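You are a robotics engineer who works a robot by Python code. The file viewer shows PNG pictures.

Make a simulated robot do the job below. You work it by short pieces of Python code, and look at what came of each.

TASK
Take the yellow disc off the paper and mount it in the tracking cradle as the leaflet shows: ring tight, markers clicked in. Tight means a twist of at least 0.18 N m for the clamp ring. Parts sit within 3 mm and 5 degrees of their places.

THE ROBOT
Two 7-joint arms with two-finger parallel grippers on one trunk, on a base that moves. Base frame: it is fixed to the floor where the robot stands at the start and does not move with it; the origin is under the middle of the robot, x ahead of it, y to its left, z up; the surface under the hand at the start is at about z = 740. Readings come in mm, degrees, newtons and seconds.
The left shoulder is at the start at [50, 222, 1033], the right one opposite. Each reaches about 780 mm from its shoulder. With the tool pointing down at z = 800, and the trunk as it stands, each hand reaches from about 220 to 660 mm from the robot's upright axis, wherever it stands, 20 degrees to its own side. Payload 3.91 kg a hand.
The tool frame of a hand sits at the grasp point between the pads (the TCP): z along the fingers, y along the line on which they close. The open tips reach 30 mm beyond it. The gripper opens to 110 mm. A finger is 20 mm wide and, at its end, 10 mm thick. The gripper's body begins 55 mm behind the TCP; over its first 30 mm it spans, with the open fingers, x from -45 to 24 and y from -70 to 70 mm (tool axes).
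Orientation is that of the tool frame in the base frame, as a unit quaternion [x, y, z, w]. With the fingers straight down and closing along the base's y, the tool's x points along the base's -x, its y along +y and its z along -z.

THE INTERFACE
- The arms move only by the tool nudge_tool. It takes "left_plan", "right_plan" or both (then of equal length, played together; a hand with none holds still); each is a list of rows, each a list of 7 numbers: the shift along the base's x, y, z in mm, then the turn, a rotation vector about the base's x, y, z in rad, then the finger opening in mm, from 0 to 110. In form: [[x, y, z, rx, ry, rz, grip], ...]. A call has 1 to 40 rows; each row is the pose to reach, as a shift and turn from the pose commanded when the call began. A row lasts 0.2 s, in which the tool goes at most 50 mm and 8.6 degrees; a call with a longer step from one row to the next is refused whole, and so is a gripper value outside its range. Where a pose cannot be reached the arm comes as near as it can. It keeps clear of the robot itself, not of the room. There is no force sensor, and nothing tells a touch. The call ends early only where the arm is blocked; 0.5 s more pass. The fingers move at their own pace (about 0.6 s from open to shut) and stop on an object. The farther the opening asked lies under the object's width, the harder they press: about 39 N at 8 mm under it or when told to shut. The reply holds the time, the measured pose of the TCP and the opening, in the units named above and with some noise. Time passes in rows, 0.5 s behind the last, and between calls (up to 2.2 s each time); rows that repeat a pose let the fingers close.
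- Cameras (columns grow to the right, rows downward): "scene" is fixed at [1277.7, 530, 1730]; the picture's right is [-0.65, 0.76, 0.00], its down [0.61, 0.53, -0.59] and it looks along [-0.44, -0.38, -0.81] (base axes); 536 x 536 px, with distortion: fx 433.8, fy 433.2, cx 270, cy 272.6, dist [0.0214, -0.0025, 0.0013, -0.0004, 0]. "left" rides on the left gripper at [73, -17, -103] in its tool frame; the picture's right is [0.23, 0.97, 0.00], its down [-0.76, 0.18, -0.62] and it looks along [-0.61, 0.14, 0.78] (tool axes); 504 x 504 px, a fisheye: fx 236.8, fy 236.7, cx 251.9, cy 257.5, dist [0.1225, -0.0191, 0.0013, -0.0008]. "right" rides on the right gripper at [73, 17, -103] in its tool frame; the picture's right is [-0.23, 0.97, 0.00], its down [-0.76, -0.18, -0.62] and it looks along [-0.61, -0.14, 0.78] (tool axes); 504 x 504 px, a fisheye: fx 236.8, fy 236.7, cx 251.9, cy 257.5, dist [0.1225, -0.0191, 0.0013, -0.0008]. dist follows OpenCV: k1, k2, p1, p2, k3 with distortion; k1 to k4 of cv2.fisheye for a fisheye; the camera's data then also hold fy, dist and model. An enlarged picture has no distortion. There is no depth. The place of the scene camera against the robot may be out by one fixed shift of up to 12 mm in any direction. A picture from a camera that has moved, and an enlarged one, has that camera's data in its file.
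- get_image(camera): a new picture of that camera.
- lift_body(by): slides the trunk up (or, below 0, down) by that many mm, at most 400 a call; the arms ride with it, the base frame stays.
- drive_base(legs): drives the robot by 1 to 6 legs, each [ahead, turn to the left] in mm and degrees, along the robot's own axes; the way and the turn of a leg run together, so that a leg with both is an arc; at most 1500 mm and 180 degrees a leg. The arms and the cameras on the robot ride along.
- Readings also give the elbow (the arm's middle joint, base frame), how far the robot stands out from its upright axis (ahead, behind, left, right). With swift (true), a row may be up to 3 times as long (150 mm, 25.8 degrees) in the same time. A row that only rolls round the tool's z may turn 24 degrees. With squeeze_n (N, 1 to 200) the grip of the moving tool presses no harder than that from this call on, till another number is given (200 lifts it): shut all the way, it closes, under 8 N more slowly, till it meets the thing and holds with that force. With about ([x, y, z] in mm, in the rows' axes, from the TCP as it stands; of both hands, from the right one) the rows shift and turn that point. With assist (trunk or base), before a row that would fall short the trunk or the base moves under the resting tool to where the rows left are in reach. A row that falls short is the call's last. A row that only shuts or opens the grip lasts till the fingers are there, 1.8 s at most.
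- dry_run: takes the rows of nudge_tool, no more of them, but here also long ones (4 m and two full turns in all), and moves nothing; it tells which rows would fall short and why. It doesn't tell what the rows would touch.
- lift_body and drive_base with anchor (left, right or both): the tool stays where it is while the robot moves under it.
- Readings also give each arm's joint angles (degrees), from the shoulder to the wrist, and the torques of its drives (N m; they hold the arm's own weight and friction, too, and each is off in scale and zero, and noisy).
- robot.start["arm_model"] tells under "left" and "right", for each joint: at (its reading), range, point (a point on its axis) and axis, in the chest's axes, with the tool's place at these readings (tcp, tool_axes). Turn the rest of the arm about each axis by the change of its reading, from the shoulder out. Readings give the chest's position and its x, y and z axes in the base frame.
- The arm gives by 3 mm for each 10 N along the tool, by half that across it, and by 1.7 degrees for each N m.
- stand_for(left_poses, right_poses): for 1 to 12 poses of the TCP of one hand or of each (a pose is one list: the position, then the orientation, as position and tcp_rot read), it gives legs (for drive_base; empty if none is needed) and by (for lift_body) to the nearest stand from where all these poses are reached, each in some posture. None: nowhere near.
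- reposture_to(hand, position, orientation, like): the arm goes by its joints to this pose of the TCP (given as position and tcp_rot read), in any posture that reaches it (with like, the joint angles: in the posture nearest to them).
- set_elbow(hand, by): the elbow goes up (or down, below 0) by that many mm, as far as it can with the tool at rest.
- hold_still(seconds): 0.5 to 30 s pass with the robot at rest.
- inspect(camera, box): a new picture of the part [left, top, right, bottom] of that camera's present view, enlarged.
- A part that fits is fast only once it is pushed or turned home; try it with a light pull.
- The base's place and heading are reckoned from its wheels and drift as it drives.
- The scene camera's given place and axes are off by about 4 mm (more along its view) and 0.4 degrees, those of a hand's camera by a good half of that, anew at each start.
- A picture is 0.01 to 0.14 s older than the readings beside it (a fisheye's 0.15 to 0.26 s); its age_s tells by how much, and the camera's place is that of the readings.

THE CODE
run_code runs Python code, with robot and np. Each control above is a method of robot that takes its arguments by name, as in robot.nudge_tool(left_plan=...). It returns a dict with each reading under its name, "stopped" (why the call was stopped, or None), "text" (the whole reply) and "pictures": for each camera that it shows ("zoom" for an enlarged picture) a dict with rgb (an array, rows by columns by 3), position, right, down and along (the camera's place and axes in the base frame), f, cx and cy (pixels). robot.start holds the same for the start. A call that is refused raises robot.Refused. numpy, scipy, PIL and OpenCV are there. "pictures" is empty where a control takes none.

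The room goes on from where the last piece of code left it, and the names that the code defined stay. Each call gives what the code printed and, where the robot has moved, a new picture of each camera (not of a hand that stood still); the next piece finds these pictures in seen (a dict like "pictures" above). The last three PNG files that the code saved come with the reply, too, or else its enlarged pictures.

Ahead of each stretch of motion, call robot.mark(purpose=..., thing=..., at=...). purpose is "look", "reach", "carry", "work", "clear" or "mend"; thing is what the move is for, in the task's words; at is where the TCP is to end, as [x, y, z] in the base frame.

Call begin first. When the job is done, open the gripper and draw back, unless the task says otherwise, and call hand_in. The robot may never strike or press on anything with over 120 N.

Request:
begin()

```text
The code runs in /workdir/runs/start0.
clock: 0.0
left_position: [384.5, 427.9, 974.7]
left_tcp_rot: [0.0, 1.0, 0.001, 0.0]
left_grip_width: 110.1
left_joint angles: [89.4, 76.8, -64.0, 98.3, 93.8, -115.2, 22.3]
left_joint torques: [7.79, -0.15, 5.18, -0.43, 0.01, 0.02, 0.0]
left_elbow: [133.8, 506.5, 1039.7]
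right_position: [402.0, 11.2, 980.5]
right_tcp_rot: [0.0, 1.0, 0.0, 0.0]
right_grip_width: 110.0
right_joint angles: [94.1, 8.8, -68.8, 89.1, -86.0, 111.8, -98.2]
right_joint torques: [10.72, 0.46, 4.02, -0.75, -0.1, -0.05, 0.08]
right_elbow: [343.4, -249.3, 1062.1]
trunk travel left (down, up): [-275.0, 207.0]
robot x, y, heading: [-3.4, 1.2, 0.2]
stands out: [448.0, 293.0, 568.0, 312.0]
chest position: [0.6, -0.0, 1032.8]
chest axes: [[1.0, 0.0, 0.0], [0.0, 1.0, 0.0], [0.0, 0.0, 1.0]]
at 0 s; pictures: scene, right, left
```

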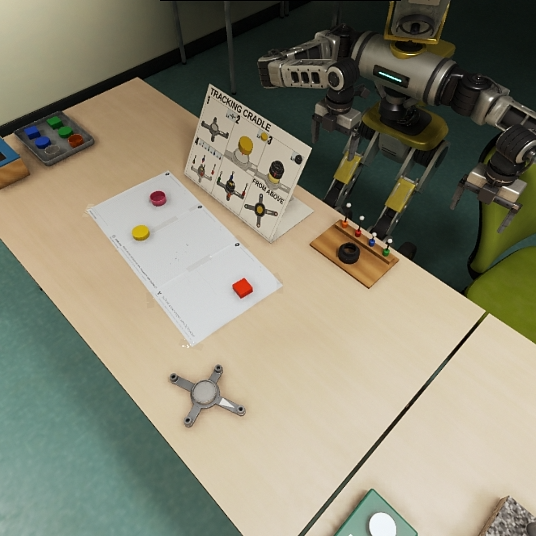

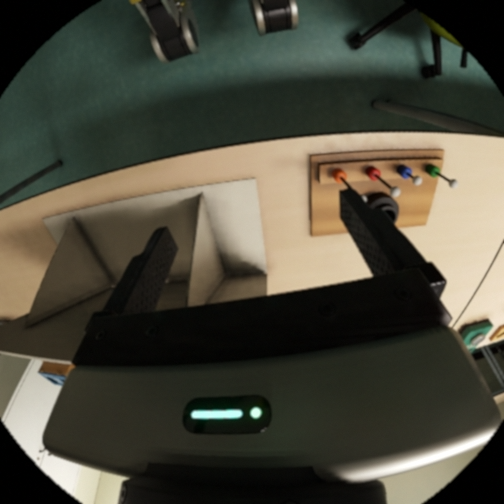

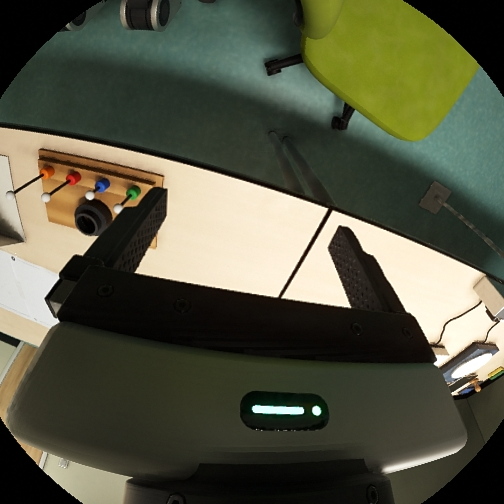

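```python
from PIL import Image
import json
print(robot.start.keys())
print(json.dumps(robot.start['arm_model'],default=lambda o:np.array(o).tolist()))
for k,v in robot.start['pictures'].items():
    print(k,{a:b for a,b in v.items() if a!='rgb'})
r=robot.inspect(camera='scene',box=[175,75,325,250])
print(r['text'])
z=r['pictures']['zoom']; print({a:b for a,b in z.items() if a!='rgb'}, z['rgb'].shape)
Image.fromarray(z['rgb']).save('leaf.png')
r=robot.inspect(camera='scene',box=[160,345,260,445]); Image.fromarray(r['pictures']['zoom']['rgb']).save('cradle.png'); zc=r['pictures']['zoom']
r=robot.inspect(camera='scene',box=[305,195,405,295]); Image.fromarray(r['pictures']['zoom']['rgb']).save('board.png'); zb=r['pictures']['zoom']
```

```text
dict_keys(['stopped', 'text', 'clock', 'left_position', 'left_tcp_rot', 'left_grip_width', 'left_joint angles', 'left_joint torques', 'left_elbow', 'right_position', 'right_tcp_rot', 'right_grip_width', 'right_joint angles', 'right_joint torques', 'right_elbow', 'trunk travel left (down, up)', 'robot x, y, heading', 'stands out', 'chest position', 'chest axes', 'pictures', 'arm_model'])
{"left": {"at": [89.37, 76.79, -63.97, 98.29, 93.76, -115.17, 22.31], "range": [[-66.0, 170.0], [-23.0, 147.0], [-147.0, 147.0], [2.0, 144.0], [-164.0, 164.0], [-115.0, 115.0], [-172.0, 172.0]], "point": [[50.0, 157.8, 0.0], [50.0, 222.2, 0.0], [70.4, 309.2, -0.2], [135.6, 507.9, 7.8], [219.8, 494.9, 48.2], [383.8, 427.6, 131.5], [383.8, 427.6, 76.5]], "axis": [[0.0, -1.0, 0.0], [0.011, 0.0, 0.9999], [-0.2285, -0.9735, 0.0025], [0.4174, -0.1003, -0.9032], [-0.8374, 0.3436, -0.4251], [-0.3796, -0.9252, 0.0], [0.0001, -0.0001, 1.0]], "slides": [false, false, false, false, false, false, false], "tcp": [383.8, 427.6, -58.5], "tool_axes": [[-1.0, 0.0, 0.0001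], [0.0, 1.0, 0.0001], [-0.0001, 0.0001, -1.0]]}, "right": {"at": [94.12, 8.81, -68.79, 89.1, -85.98, 111.84, -98.17], "range": [[-66.0, 170.0], [-23.0, 147.0], [-147.0, 147.0], [2.0, 144.0], [-164.0, 164.0], [-115.0, 115.0], [-172.0, 172.0]], "point": [[50.0, -157.8, 0.0], [50.0, -222.2, 0.0], [138.0, -235.9, 6.3], [345.7, -249.4, 28.5], [377.5, -168.1, 64.1], [403.4, 11.8, 137.0], [403.4, 11.8, 82.0]], "axis": [[0.0, -1.0, 0.0], [0.0718, 0.0, -0.9974], [0.9856, -0.1532, 0.071], [-0.1222, -0.3574, 0.9259], [0.132, 0.9188, 0.3721], [-0.9898, 0.1422, 0.0], [0.0, 0.0, -1.0]], "slides": [false, false, false, false, false, false, false], "tcp": [403.4, 11.8, -53.0], "tool_axes": [[-1.0, 0.0001, 0.0], [0.0001, 1.0, 0.0], [0.0, 0.0, -1.0]]}}
scene {'position': array([1277.7,  530. , 1730. ]), 'right': array([-0.654 ,  0.7565,  0.    ]), 'down': array([ 0.6134,  0.5303, -0.5853]), 'along': array([-0.4428, -0.3828, -0.8108]), 'f': 433.8, 'cx': 270.0, 'cy': 272.6, 'fy': 433.2, 'dist': array([ 0.0214, -0.0025,  0.0013, -0.0004,  0.    ]), 'model': 'radial', 'age_s': 0.114}
right {'position': array([ 329.7,   27.7, 1082.8]), 'right': array([2.279e-01, 9.737e-01, 9.000e-04]), 'down': array([ 0.7615, -0.1788,  0.623 ]), 'along': array([ 0.6068, -0.1412, -0.7823]), 'f': 236.8, 'cx': 251.9, 'cy': 257.5, 'fy': 236.7, 'dist': array([ 0.1225, -0.0191,  0.0013, -0.0008]), 'model': 'fisheye', 'age_s': 0.211}
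left {'position': array([ 309.7,  410.6, 1078.5]), 'right': array([-2.283e-01,  9.736e-01,  2.000e-04]), 'down': array([0.7627, 0.1787, 0.6216]), 'along': array([ 0.6052,  0.142 , -0.7833]), 'f': 236.8, 'cx': 251.9, 'cy': 257.5, 'fy': 236.7, 'dist': array([ 0.1225, -0.0191,  0.0013, -0.0008]), 'model': 'fisheye', 'age_s': 0.231}
3.07 times; it has an f, cx and cy of its own
{'position': array([1277.7,  530. , 1730. ]), 'right': array([-0.654 ,  0.7565,  0.    ]), 'down': array([ 0.6134,  0.5303, -0.5853]), 'along': array([-0.4428, -0.3828, -0.8108]), 'f': 1330.3, 'cx': 329.0, 'cy': 605.2, 'age_s': 0.114} (536, 536, 3)
at 0 s; pictures: leaf.png, cradle.png, board.png
```

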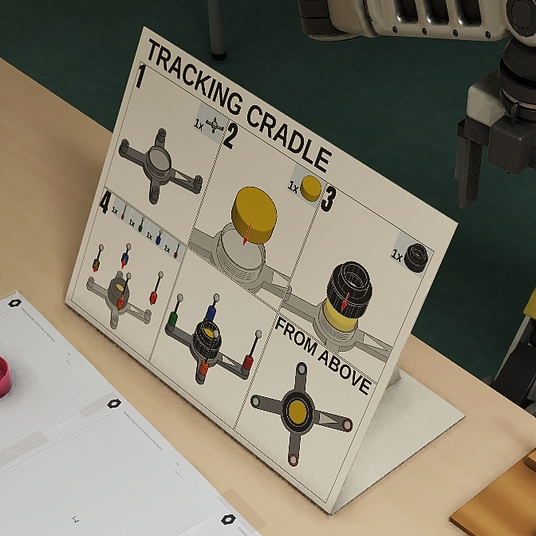

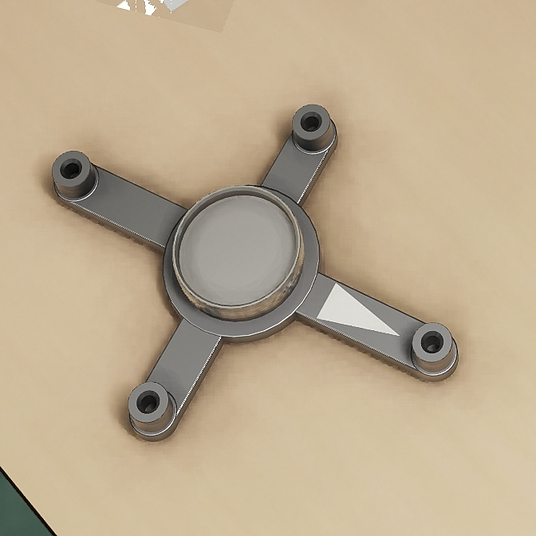

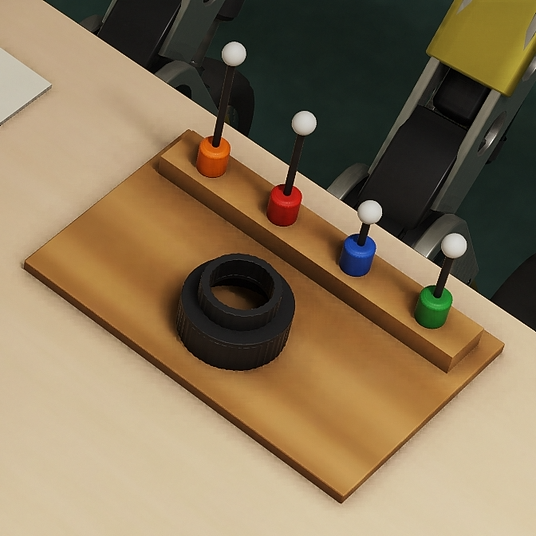

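```python
import cv2
def zoom(cam,box,name=None):
    r=robot.inspect(camera=cam,box=[int(b) for b in box]); z=r['pictures']['zoom']
    if name: Image.fromarray(z['rgb']).save(name)
    return z
def bas(c): return np.array([c['right'],c['down'],c['along']],float)
def ray(c,u,v):
    f=c['f']; fy=c.get('fy',f); m=c.get('model',None)
    K=np.array([[f,0,c['cx']],[0,fy,c['cy']],[0,0,1.]])
    p=np.array([[[u,v]]],float)
    if m=='fisheye': x,y=cv2.fisheye.undistortPoints(p,K,np.array(c['dist'],float))[0,0]
    elif m=='radial': x,y=cv2.undistortPoints(p,K,np.array(c['dist'],float))[0,0]
    else: x,y=(u-c['cx'])/f,(v-c['cy'])/fy
    d=np.array([x,y,1.])@bas(c); return d/np.linalg.norm(d)
def onz(c,u,v,z):
    d=ray(c,u,v); p=np.array(c['position'],float); return p+d*(z-p[2])/d[2]
def proj(c,P):
    P=np.atleast_2d(np.array(P,float)); q=(P-np.array(c['position']))@bas(c).T
    f=c['f']; fy=c.get('fy',f); m=c.get('model',None)
    K=np.array([[f,0,c['cx']],[0,fy,c['cy']],[0,0,1.]])
    if m=='fisheye': return cv2.fisheye.projectPoints(q.reshape(-1,1,3),np.zeros(3),np.zeros(3),K,np.array(c['dist'],float))[0].reshape(-1,2)
    if m=='radial': return cv2.projectPoints(q,np.zeros(3),np.zeros(3),K,np.array(c['dist'],float))[0].reshape(-1,2)
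    return np.c_[q[:,0]/q[:,2]*f+c['cx'],q[:,1]/q[:,2]*fy+c['cy']]
def tri(obs):
    A=np.zeros((3,3)); b=np.zeros(3); L=[]
    for c,u,v in obs:
        d=ray(c,u,v); M=np.eye(3)-np.outer(d,d); A+=M; b+=M@np.array(c['position']); L.append((M,np.array(c['position'])))
    P=np.linalg.solve(A,b); return P,[round(float(np.linalg.norm(M@(P-p))),2) for M,p in L]
np.set_printoptions(precision=1,suppress=True)
zl=z
# rectify the leaflet
src=np.float32([[143,27],[457,224],[331,515],[65,302]])
def rect(zi,name):
    # homography: zl pixel->zi pixel
    s=(src-[zl['cx'],zl['cy']])/zl['f']*zi['f']+[zi['cx'],zi['cy']]
    H=cv2.getPerspectiveTransform(np.float32(s),np.float32([[0,0],[1500,0],[1500,1060],[0,1060]]))
    return cv2.warpPerspective(zi['rgb'],H,(1500,1060),flags=cv2.INTER_CUBIC)
tiles=[zoom('scene',b) for b in ([180,80,266,166],[230,100,316,186],[178,135,264,221],[220,158,306,244])]
acc=np.zeros((1060,1500,3)); w=np.zeros((1060,1500,1))
for t in tiles:
    im=rect(t,None).astype(float); t2=dict(t); t2['rgb']=np.ones((536,536,3),np.float32); t2['rgb'][:3]=0;t2['rgb'][-3:]=0;t2['rgb'][:,:3]=0;t2['rgb'][:,-3:]=0
    m=(rect(t2,None)[...,:1]>0.99); acc+=im*m; w+=m
out=(acc/np.maximum(w,1)).astype(np.uint8); Image.fromarray(out).save('leaf_rect.png')
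Image.fromarray(tiles[2]['rgb']).save('t2.png');Image.fromarray(tiles[3]['rgb']).save('t3.png')
```

```text
at 0 s; pictures: leaf_rect.png, t2.png, t3.png
```

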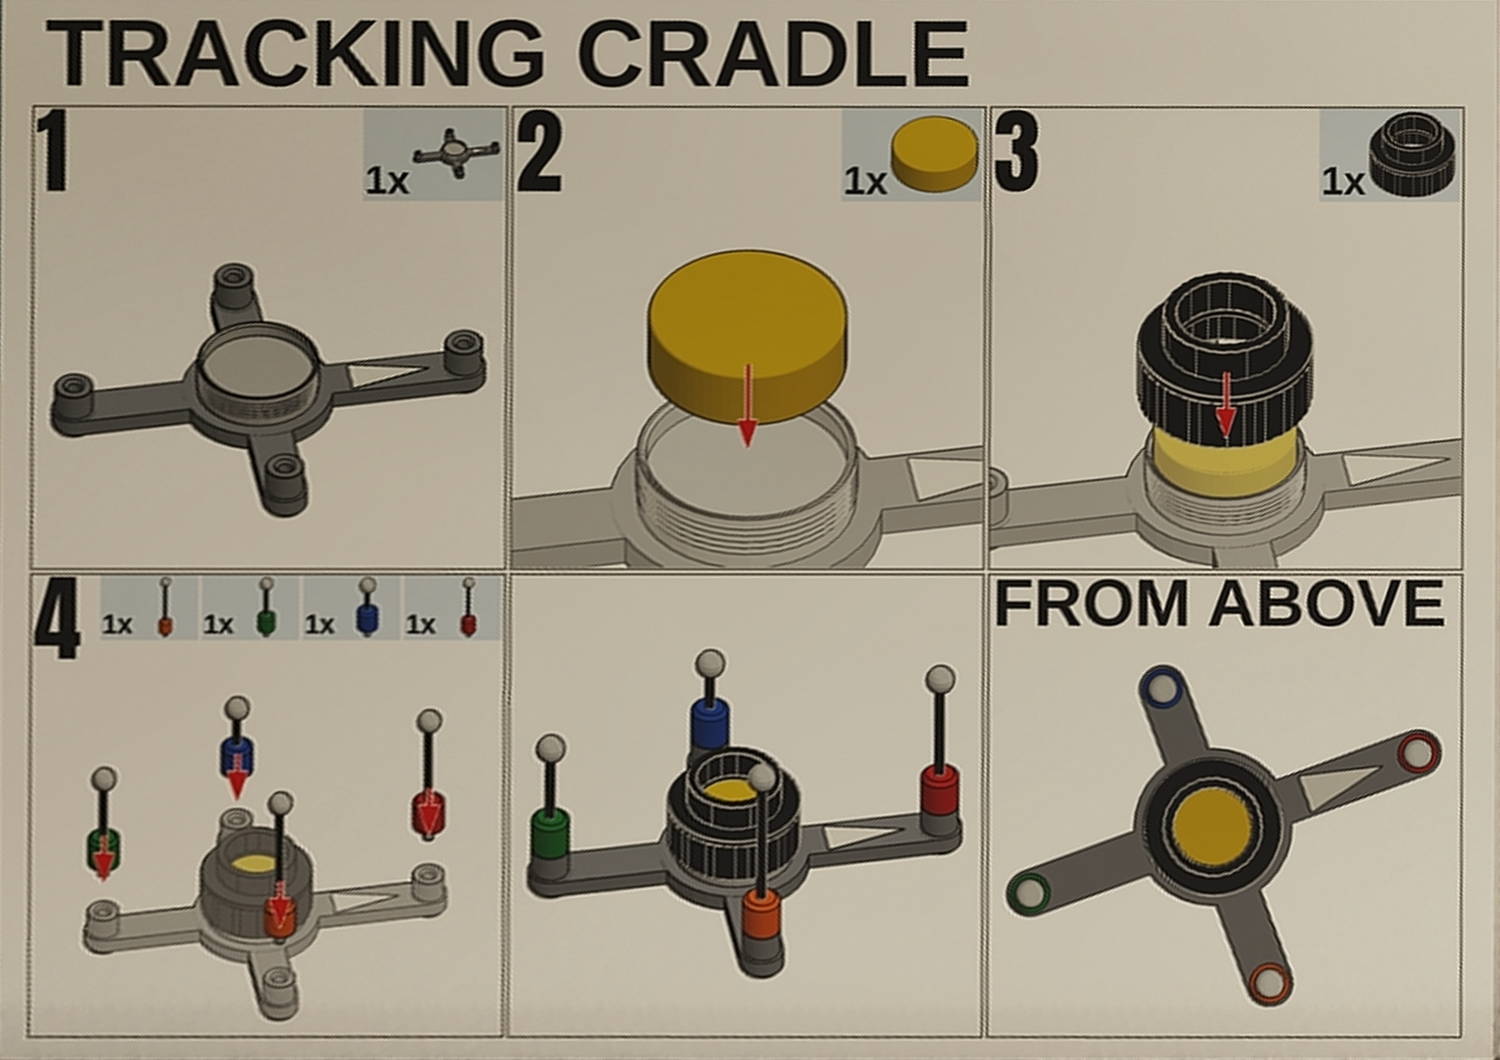

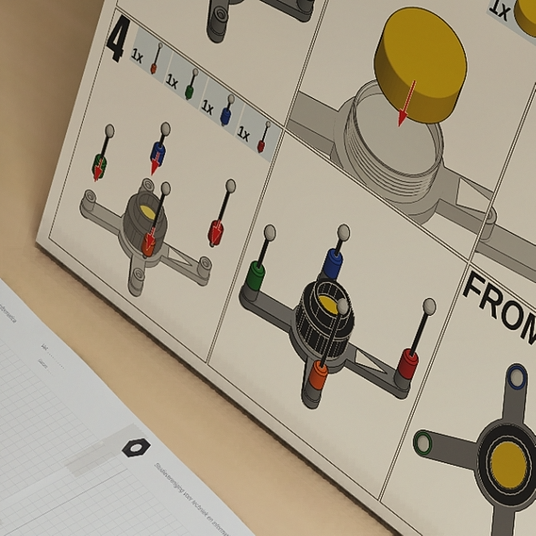

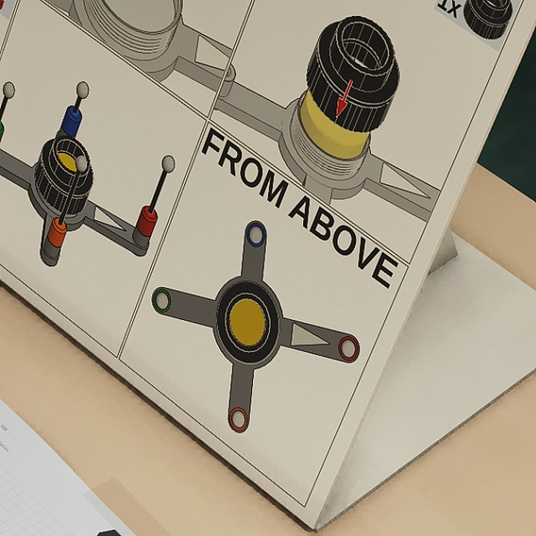

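```python
zd=zoom('scene',[100,175,186,261],'disc.png')
zrb=zoom('right',[300,130,470,260],'rb.png')
zlb=zoom('left',[0,130,170,260],'lb.png')
for n,(u,v) in dict(s_top=(311,121),s_left=(71,169),s_bot=(147,402),s_right=(431,341)).items():
    print(n,onz(zc,u,v,760))
print('centre',onz(zc,239,247,760))
for n,(u,v) in dict(a=(23,263),b=(342,497),c=(504,344),d=(190,130)).items(): print(n,onz(zb,u,v,746))
S=robot.start['pictures']['scene']
print('disc',onz(S,141,231,752),'pink',onz(S,158,197,752),'red',onz(S,242,286,752))
for n,(u,v) in dict(bl=(65,302),br=(331,515),back=(465,417)).items(): print('leaflet',n,onz(zl,u,v,740))
for n,(u,v) in dict(e1=(137,78),e2=(487,313),e3=(0,238),e4=(243,535)).items(): print('table',n,onz(S,u,v,740))
```

```text
s_top [1039.2  160.6  760. ]
s_left [1123.8   96.9  760. ]
s_bot [1171.2  196.8  760. ]
s_right [1076.1  268.1  760. ]
centre [1100.3  178.   760. ]
a [586.8  84.7 746. ]
b [602.7 302.6 746. ]
c [463.  313.7 746. ]
d [446.   96.5 746. ]
disc [ 879. -323.  752.] pink [ 751.7 -394.8  752. ] red [827.4  40.1 752. ]
leaflet bl [ 615.9 -425.5  740. ]
leaflet br [654.5  -6.2 740. ]
leaflet back [466.6  12.6 740. ]
table e1 [  344. -1004.   740.]
table e2 [463.2 579.  740. ]
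table e3 [1163.6 -625.6  740. ]
table e4 [1248.2  435.2  740. ]
at 0 s; pictures: disc.png, rb.png, lb.png
```

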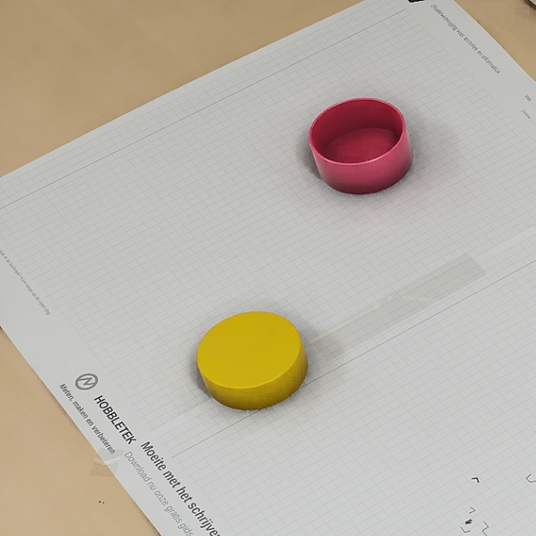

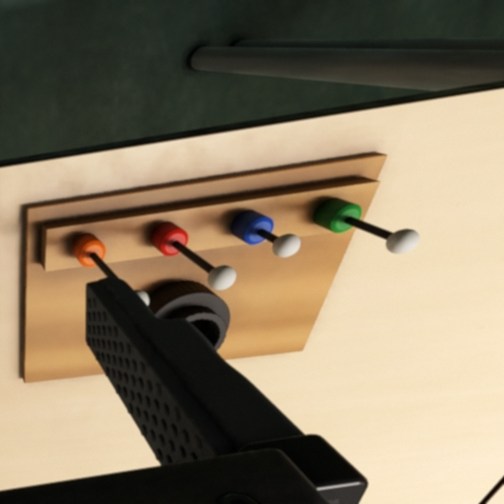

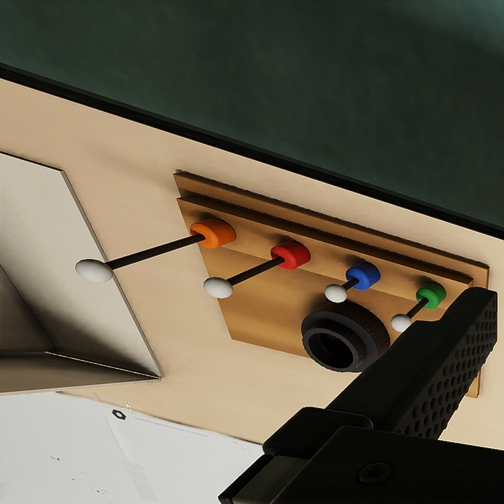

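```python
dn=[0,1,0,0]
for n,P in dict(cradle=[1100,178,790],disc=[879,-323,770],ring=[545,200,790],mark=[475,200,790]).items():
    for h in ('left','right'):
        try:
            r=robot.stand_for(**{h+'_poses':[P+dn]}); print(n,h,r['text'] if r else r)
        except Exception as e: print(n,h,'ERR',e)
for n,(u,v) in dict(wall1=(0,138),wall2=(137,76),wall3=(285,14),leg1=(233,120),leg2=(184,63),leg3=(287,20),floorBL=(0,535),floorB=(150,535),fl=(0,300)).items(): print(n,onz(S,u,v,0))
R0=robot.start['pictures']['right']; L0=robot.start['pictures']['left']
Image.fromarray(S['rgb']).resize((1340,1340),Image.LANCZOS).save('S.png')
Image.fromarray(R0['rgb']).resize((1260,1260),Image.LANCZOS).save('R.png')
Image.fromarray(L0['rgb']).resize((1260,1260),Image.LANCZOS).save('L.png')
```

```text
cradle left legs: None
by: None
cradle right legs: None
by: None
disc left legs: [[0.0, -53.1], [375.0, 0.0], [0.0, -6.9]]
by: -200.0
disc right legs: [[0.0, -14.0], [309.2, 0.0], [0.0, 29.0]]
by: -200.0
ring left legs: [[75.0, 0.0]]
by: 0.0
ring right legs: [[0.0, 18.4], [237.2, 0.0], [0.0, -18.4]]
by: 0.0
mark left legs: []
by: 0.0
mark right legs: [[0.0, 26.6], [167.7, 0.0], [0.0, -26.6]]
by: 0.0
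wall1 [  649.6 -2249.9     0. ]
wall2 [ -370.8 -2171.4     0. ]
wall3 [-1821.9 -1979.2     0. ]
leg1 [ -446.6 -1282.3     0. ]
leg2 [ -716.7 -2047.4     0. ]
leg3 [-1749.7 -1897.4     0. ]
floorBL [1759.1 -261.5    0. ]
floorB [1431.8  124.5    0. ]
fl [ 1275.4 -1137.4    -0. ]
at 0 s; pictures: scene, S.png, R.png, L.png
```

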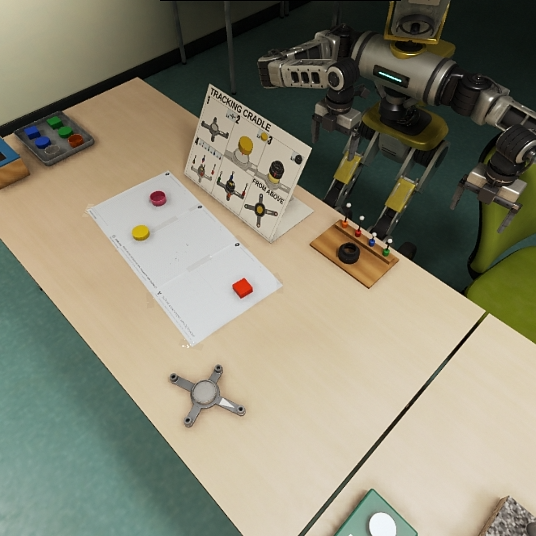

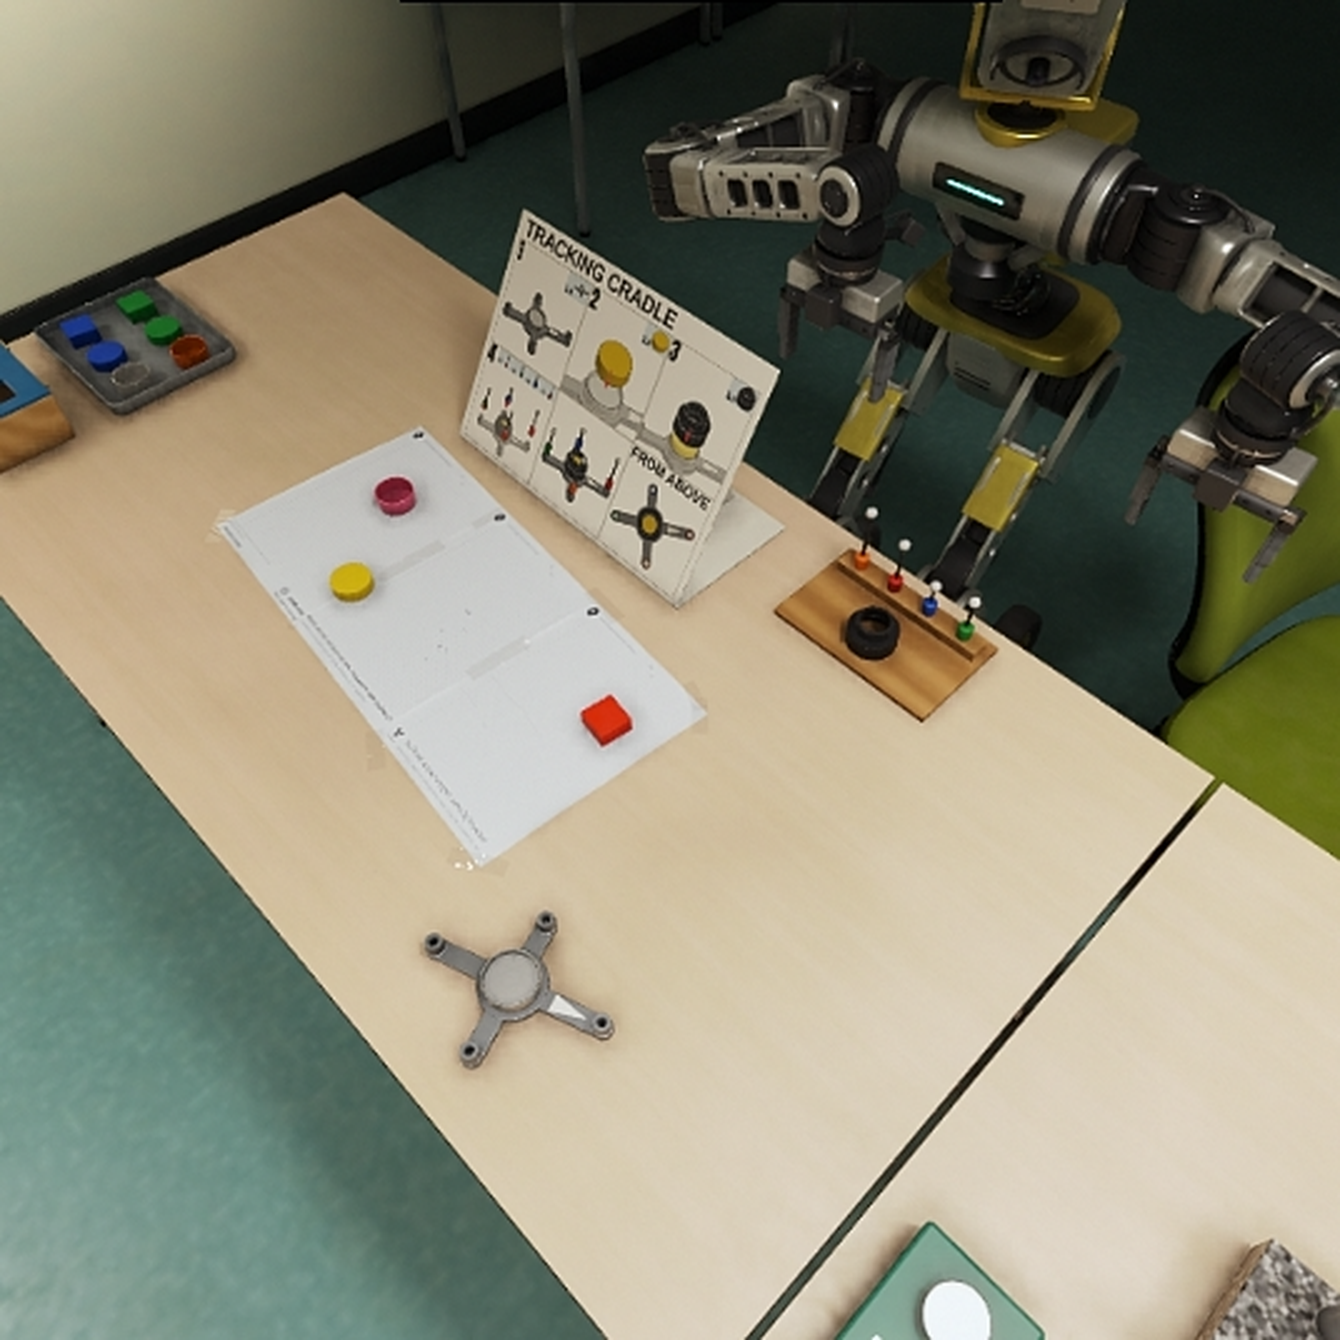

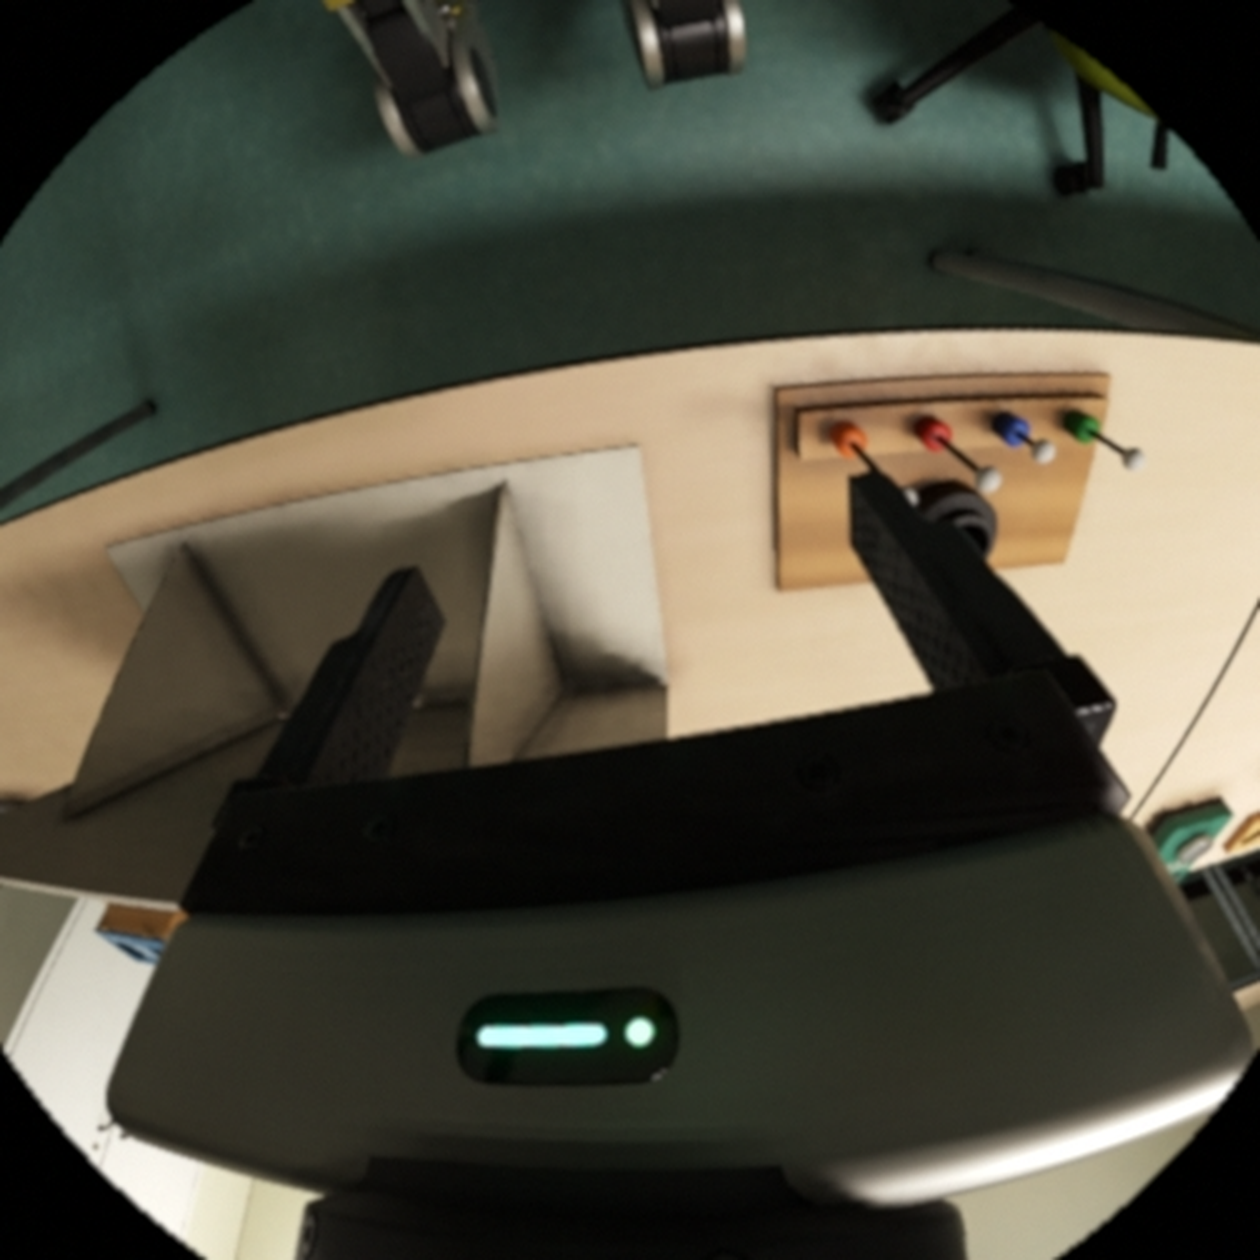

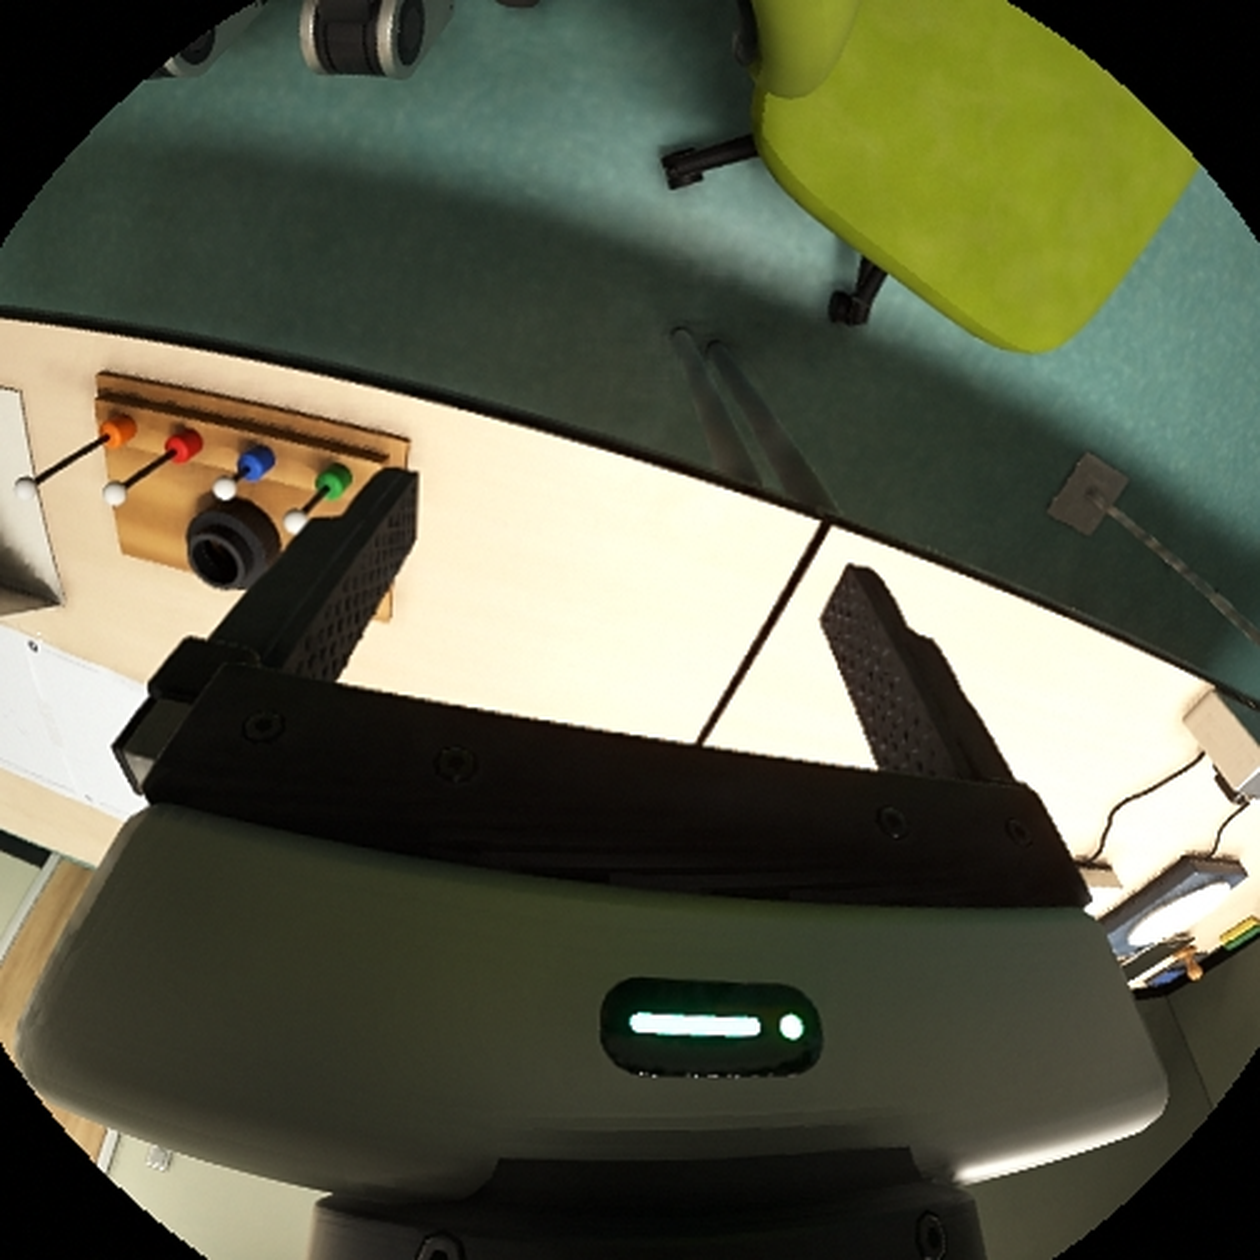

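```python
from scipy.spatial.transform import Rotation as Rot
Rdn=Rot.from_quat([0,1,0,0])
def lean(deg,yaw=0,roll=0):
    # tool z tipped forward (towards heading yaw) by deg
    return Rot.from_euler('z',yaw,degrees=True)*Rot.from_euler('y',-deg,degrees=True)*Rot.from_euler('z',roll,degrees=True)*Rdn
def sf(h,poses):
    r=robot.stand_for(**{h+'_poses':[list(map(float,P))+list(map(float,R.as_quat())) for P,R in poses]})
    if r['legs'] is None: return None
    x=y=t=0
    for a,b in r['legs']:
        x+=a*np.cos(np.radians(t+b/2)); y+=a*np.sin(np.radians(t+b/2)); t+=b
    return (round(x),round(y),round(t),r['by'])
for P in ([1100,178,780],[1040,160,765],[1171,197,780],[1000,178,780],[950,178,780],[900,178,780]):
    for d in (0,30,45,60,80):
        print(P,d,[sf(h,[(P,lean(d))]) for h in ('left','right')])
z1=zoom('scene',[180,370,230,420],'c1.png')
z2=zoom('scene',[215,385,255,425],'c2.png')
```

```text
[1100, 178, 780] 0 [None, None]
[1100, 178, 780] 30 [(300, 75, -90, -200.0), None]
[1100, 178, 780] 45 [(300, 0, -30, -200.0), (225, 75, 90, -200.0)]
[1100, 178, 780] 60 [(300, 0, -30, -200.0), (225, 75, 90, -200.0)]
[1100, 178, 780] 80 [(300, 0, -30, -200.0), (225, 75, 90, -200.0)]
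[1040, 160, 765] 0 [(300, 75, -90, -200.0), None]
[1040, 160, 765] 30 [(300, 0, -30, -200.0), (225, 75, 90, -200.0)]
[1040, 160, 765] 45 [(300, 0, -30, -200.0), (225, 75, 90, -200.0)]
[1040, 160, 765] 60 [(300, -75, -15, -200.0), (225, 75, 60, -200.0)]
[1040, 160, 765] 80 [(300, -75, -15, -200.0), (300, 75, 30, -200.0)]
[1171, 197, 780] 0 [None, None]
[1171, 197, 780] 30 [None, None]
[1171, 197, 780] 45 [(300, 75, -90, -200.0), None]
[1171, 197, 780] 60 [(300, 0, -30, -200.0), None]
[1171, 197, 780] 80 [(300, 0, -30, -200.0), (225, 75, 90, -200.0)]
[1000, 178, 780] 0 [(300, 75, -90, -200.0), None]
[1000, 178, 780] 30 [(300, 0, -30, -200.0), (225, 75, 90, -200.0)]
[1000, 178, 780] 45 [(300, -75, -15, -200.0), (225, 75, 60, -200.0)]
[1000, 178, 780] 60 [(225, 75, -30, -100.0), (300, 75, 30, -200.0)]
[1000, 178, 780] 80 [(300, 0, 0, -200.0), (300, 75, 30, -200.0)]
[950, 178, 780] 0 [(300, 0, -30, -200.0), (225, 75, 90, -200.0)]
[950, 178, 780] 30 [(300, -75, -15, -200.0), (225, 75, 60, -200.0)]
[950, 178, 780] 45 [(225, 75, -30, 0.0), (300, 75, 30, -200.0)]
[950, 178, 780] 60 [(225, 0, -15, -100.0), (300, 75, 30, -200.0)]
[950, 178, 780] 80 [(225, 0, -15, -100.0), (300, 75, 15, -200.0)]
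[900, 178, 780] 0 [(300, 0, -30, -200.0), (225, 75, 90, -200.0)]
[900, 178, 780] 30 [(300, -75, 0, -200.0), (300, 75, 30, -200.0)]
[900, 178, 780] 45 [(225, 0, -15, 0.0), (150, 75, 60, 0.0)]
[900, 178, 780] 60 [(225, 0, 0, -100.0), (300, 75, 15, -200.0)]
[900, 178, 780] 80 [(225, 0, 0, -100.0), (300, 75, 15, -200.0)]
at 0 s; pictures: scene, c1.png, c2.png
```

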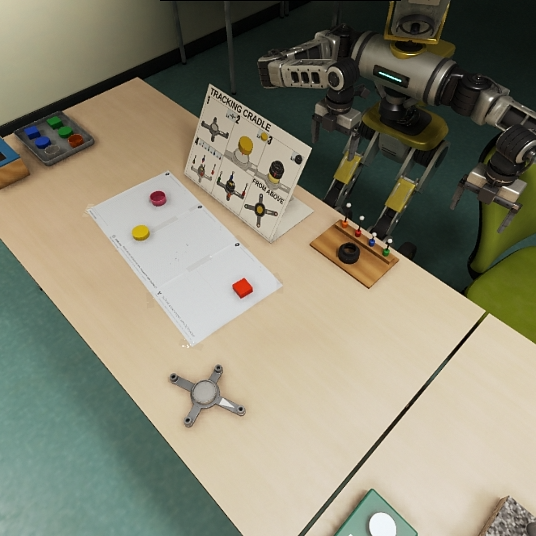

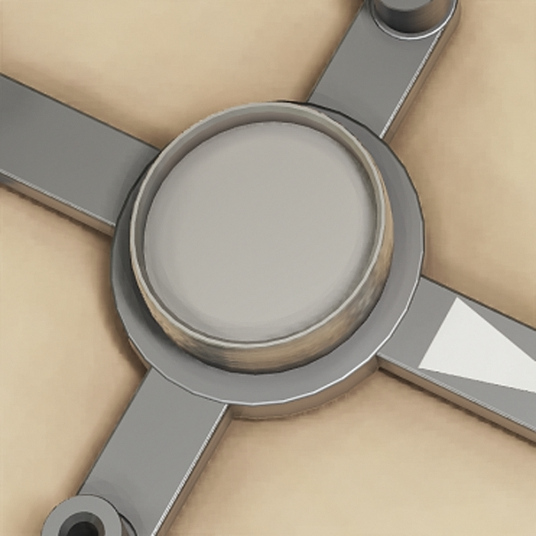

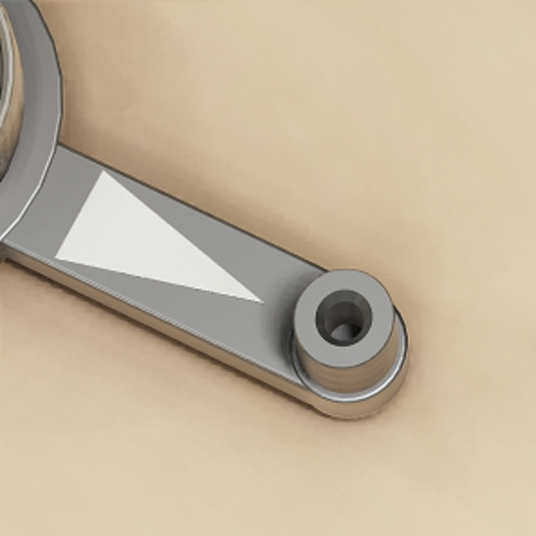

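```python
for P,yaw in (([0,-1300,780],-90),([0,-1600,780],-90),([-1100,0,780],180),([-1400,0,780],180),([-700,-900,780],-130),([-900,-1100,780],-130)):
    print(P,[sf(h,[(P,lean(0,yaw))]) for h in ('left','right')])
zr1=zoom('scene',[310,70,470,270],'robot1.png')
zr2=zoom('right',[110,0,330,110],'robot2.png')
zr3=zoom('left',[30,0,230,100],'robot3.png')
```

```text
[0, -1300, 780] [(-225, -1125, 0, 0.0), (0, -675, 0, 0.0)]
[0, -1600, 780] [(-299, -1200, -60, 0.0), (0, -975, 0, 0.0)]
[-1100, 0, 780] [(-750, 0, 0, 0.0), (-750, 0, 0, 0.0)]
[-1400, 0, 780] [(-1050, 0, 0, 0.0), (-1050, 0, 0, 0.0)]
[-700, -900, 780] [(-450, -825, 0, 0.0), (-375, -450, 0, 0.0)]
[-900, -1100, 780] [(-675, -975, 0, 0.0), (-600, -600, 0, 0.0)]
at 0 s; pictures: scene, robot1.png, robot2.png, robot3.png
```

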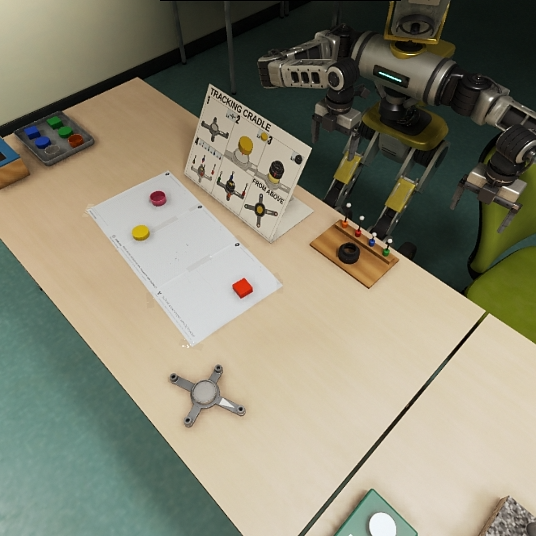

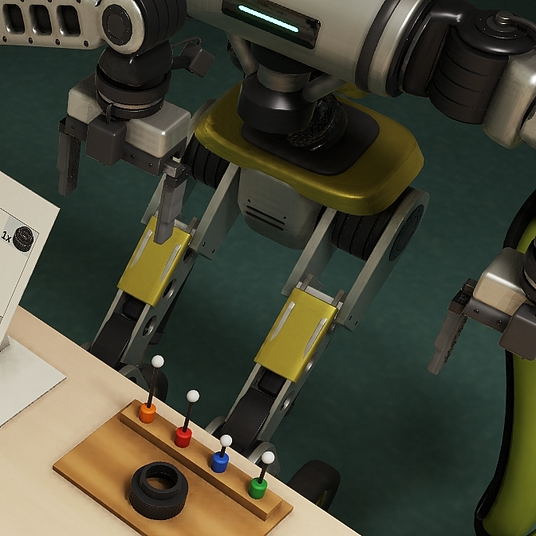

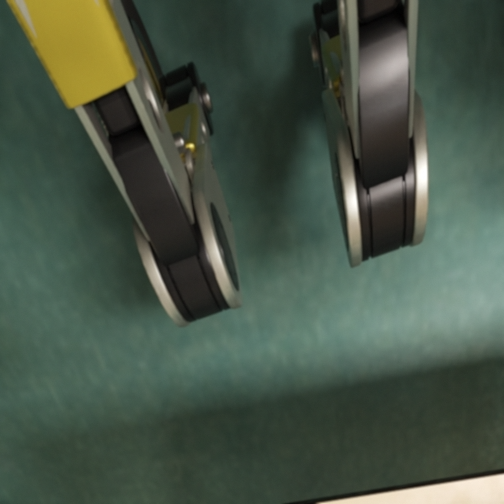

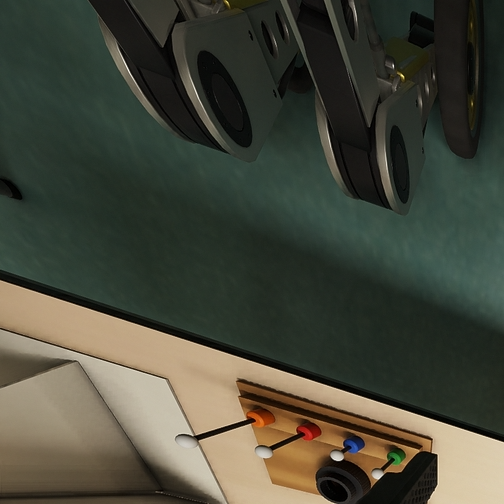

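```python
from scipy.optimize import least_squares
AM=robot.start['arm_model']
def fk_chest(h,q):
    m=AM[h]; Rr=np.eye(3); t=np.zeros(3); pts=[]
    for i in range(7):
        p=np.array(m['point'][i]); a=np.array(m['axis'][i]); a=a/np.linalg.norm(a)
        pts.append(Rr@p+t)
        Ri=Rot.from_rotvec(a*np.radians(q[i]-m['at'][i])).as_matrix()
        t=Rr@(p-Ri@p)+t; Rr=Rr@Ri
    return Rr@np.array(m['tcp'])+t, Rr@np.array(m['tool_axes']).T, np.array(pts)
def fk(h,q,st):
    x,y,hd,z=st; Rb=Rot.from_euler('z',hd,degrees=True).as_matrix(); o=np.array([x,y,z])
    p,R_,pts=fk_chest(h,q); return Rb@p+o,Rb@R_,pts@Rb.T+o
def ik(h,P,R_,st,q0,w=0.02):
    rg=np.array(AM[h]['range']); Rm=R_.as_matrix(); q0=np.clip(q0,rg[:,0]+0.5,rg[:,1]-0.5)
    def f(q):
        p,Rq,_=fk(h,q,st); return np.r_[p-P,200*Rot.from_matrix(Rq@Rm.T).as_rotvec(),w*(q-q0)]
    s=least_squares(f,q0,bounds=(rg[:,0],rg[:,1])); return s.x,np.linalg.norm(s.fun[:6])
def sym(c,a,b):
    def f(p): return np.r_[proj(c,[p[0],-p[1],p[2]])[0]-a,proj(c,[p[0],p[1],p[2]])[0]-b]
    s=least_squares(f,[100,100,750]); return s.x,s.fun
print('pelvis front corners',sym(zr1,(200,140),(362,213)))
print('thigh cover top',sym(zr1,(170,228),(315,300)))
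print('thigh cover bottom',sym(zr1,(138,297),(278,370)))
print('knees',tri([(zr2,212,315),(zr3,215,148)]),tri([(zr2,388,253),(zr3,380,205)]))
print('pelvis left rear at z',[onz(zr1,424,160,z) for z in (720,760,800)])
print('hip left outer',[onz(zr1,408,235,z) for z in (650,700,750)])
print('left wheel',[onz(zr3,465,158,z) for z in (50,100,150)],[onz(zr1,318,465,z) for z in (100,150,200)])
# leaflet top corners, assuming sheet 297 high
for (u,v),b in (((143,27),onz(zl,65,302,740)),((457,224),onz(zl,331,515,740))):
    for z in (980,1000,1020,1040): p=onz(zl,u,v,z); print(z,p,np.linalg.norm(p-b).round(),end=' | ')
    print()
print('paper',[onz(S,u/2.5,v/2.5,740) for u,v in ((707,712),(483,862),(218,523),(420,428))])
# balls
balls={'orange':[(zb,234,54),(zlb,94,270)],'red':[(zb,304,123),(zlb,218,288),(zrb,222,277)],'blue':[(zb,370,212),(zlb,336,293),(zrb,287,245)],'green':[(zb,455,245),(zlb,401,322),(zrb,402,241)]}
for k,o in balls.items(): print(k,tri(o), tri(o[1:]) if len(o)>2 else '')
print('chair',[onz(L0,u/2.5,v/2.5,z) for u,v,z in ((680,170,30),(850,305,30),(1040,350,470),(760,130,470))],[onz(S,1205/2.5,380/2.5,z) for z in (800,900,1000)])
print('table legs',onz(L0,680/2.5,330/2.5,0),onz(R0,935/2.5,260/2.5,0),onz(R0,152/2.5,407/2.5,0))
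```

```text
pelvis front corners (array([-25.2, 126.1, 738.4]), array([ 0.7, -1.5, -0.7,  1.4]))
thigh cover top (array([ 24.9, 120.2, 618.2]), array([ 0.5, -1. , -0.5,  1. ]))
thigh cover bottom (array([ 82.8, 120.6, 525.1]), array([ 0.8, -1.5, -0.8,  1.4]))
knees (array([ 203.5, -115.2,  410.5]), [1.87, 1.87]) (array([202.6, 124.1, 405.2]), [1.76, 1.76])
pelvis left rear at z [array([-212.7,  126.3,  720. ]), array([-153.6,  142.3,  760. ]), array([-94.6, 158.3, 800. ])]
hip left outer [array([-144.5,  162.3,  650. ]), array([-78.7, 179.3, 700. ]), array([-12.8, 196.3, 750. ])]
left wheel [array([ 20.9, 183.1,  50. ]), array([ 34.9, 194.2, 100. ]), array([ 48.9, 205.2, 150. ])] [array([-184.5,  155.9,  100. ]), array([-139.6,  167.4,  150. ]), array([-94.8, 178.8, 200. ])]
980 [ 444.7 -439.2  980. ] 295.0 | 1000 [ 466.9 -413.4 1000. ] 300.0 | 1020 [ 489.1 -387.6 1020. ] 310.0 | 1040 [ 511.4 -361.7 1040. ] 324.0 | 
980 [482.9  -8.8 980. ] 295.0 | 1000 [ 504.1    5.6 1000. ] 301.0 | 1020 [ 525.3   20.  1020. ] 310.0 | 1040 [ 546.5   34.3 1040. ] 321.0 | 
paper [array([745.4, 116.5, 740. ]), array([1032.2,   63.1,  740. ]), array([ 925.6, -531.4,  740. ]), array([ 642. , -475.1,  740. ])]
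orange (array([461.9, 119.3, 841.9]), [5.43, 5.43]) 
red (array([466.5, 172.4, 829.1]), [5.18, 5.53, 2.77]) (array([462.2, 171.6, 835.4]), [0.39, 0.39])
blue (array([470.6, 223.1, 798.7]), [4.69, 5.14, 3.15]) (array([466.5, 222. , 805.3]), [0.74, 0.74])
green (array([474.7, 273.4, 814. ]), [4.36, 4.83, 3.04]) (array([470.9, 271.5, 819.8]), [0.97, 0.97])
chair [array([207.3, 465.2,  30. ]), array([330.3, 794.4,  30. ]), array([289.3, 856.4, 470. ]), array([196.6, 500.9, 470. ])] [array([-57.3, 297.6, 800. ]), array([ 86.2, 322.6, 900. ]), array([ 229.8,  347.6, 1000. ])]
table legs [455.  533.2   0. ] [467.7 535.7   0. ] [ 335.4 -985.6    0. ]
at 0 s; pictures: none, as the robot has not moved
```

```python
qL=np.array(AM['left']['at']); qR=np.array(AM['right']['at'])
def tcp_from_tip(tip,R_,back=30): return np.array(tip,float)-R_.as_matrix()[:,2]*back
def test(h,name,tip,R_,st,q0):
    q,e=ik(h,tcp_from_tip(tip,R_),R_,st,q0); _,_,pts=fk(h,q,st)
    print(h,name,'err %.1f'%e,'q',q.round(),'elbow',pts[3].round(),'wrist',pts[5].round(),'d',np.linalg.norm(pts[5]-pts[1]).round()); return q
A=(320,-9,-15,1143); B=(310,-9,24,1143)
q=test('left','sock',[1039,160,755],lean(30,5),A,qL)
q=test('left','W',[669,219,755],lean(30,5),A,q)
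q=test('left','ring',[545,200,760],lean(0,0),B,q)
for n,P in dict(orange=[462,119,765],blue=[466,222,765],green=[471,272,765],W=[730,235,765],sr=[706,325,765],sg=[754,154,765],so=[801,254,765]).items(): test('left',n,P,lean(0,0),B,q)
q=test('right','disc',[879,-323,747],lean(0,0),B,qR)
q=test('right','W',[730,235,765],lean(0,50),B,q)
q=test('right','hold',[754,154,755],lean(48,80),B,q)
# scene camera shift from things that the hand cameras see too
zl_b=zoom('left',[30,135,170,255]); zr_b=zoom('right',[300,140,460,250]); zs_b=zoom('scene',[308,200,400,292])
for n,z in (('a',zl_b),('b',zr_b),('c',zs_b)): Image.fromarray(z['rgb']).resize((z['rgb'].shape[1]*2,z['rgb'].shape[0]*2),Image.CUBIC if hasattr(Image,'CUBIC') else Image.BICUBIC).save(n+'.png')
```

```text
left sock err 0.0 q [ 63.  35. -77.  53.  51. -52.  48.] elbow [ 687.  282. 1029.] wrist [929. 150. 946.] d 543.0
left W err 0.0 q [ 35.  80. -93. 140.   4. -70. 106.] elbow [ 540.  462. 1084.] wrist [559. 209. 946.] d 239.0
left ring err 0.0 q [ 54.  36. -87. 121.  56. -89.  61.] elbow [389. 443. 996.] wrist [545. 200. 980.] d 324.0
left orange err 0.0 q [ 46.  26. -94. 133.  45. -99.  81.] elbow [401. 399. 952.] wrist [462. 119. 985.] d 270.0
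left blue err 0.0 q [ 50.  49. -91. 136.  50. -88.  64.] elbow [ 326.  474. 1009.] wrist [466. 222. 985.] d 256.0
left green err 0.0 q [ 52.  58. -89. 134.  54. -82.  54.] elbow [ 291.  492. 1037.] wrist [471. 272. 985.] d 266.0
left W err 0.0 q [ 64.  16. -81.  74.  65. -85.  34.] elbow [ 481.  378. 1018.] wrist [730. 235. 985.] d 491.0
left sr err 0.0 q [ 64.  28. -79.  78.  68. -83.  25.] elbow [ 439.  427. 1026.] wrist [706. 325. 985.] d 481.0
left sg err 0.0 q [ 64.   2. -81.  64.  64. -85.  38.] elbow [ 516.  315. 1017.] wrist [754. 154. 985.] d 517.0
left so err 0.0 q [ 68.   2. -78.  43.  67. -81.  17.] elbow [ 524.  318. 1036.] wrist [801. 254. 985.] d 560.0
right disc err 0.0 q [  60.   75.  -86.   76.  -92.   64. -155.] elbow [ 638. -415. 1096.] wrist [ 879. -323.  967.] d 485.0
right W err 0.0 q [  72.   -3.  -94.   56. -103.   78. -145.] elbow [ 688.  -43. 1051.] wrist [730. 235. 985.] d 536.0
right hold err 0.0 q [  54.   41.  -91.   99. -135.   24. -163.] elbow [ 696. -276. 1003.] wrist [726.  -7. 902.] d 413.0
at 0 s; pictures: a.png, b.png, c.png
```

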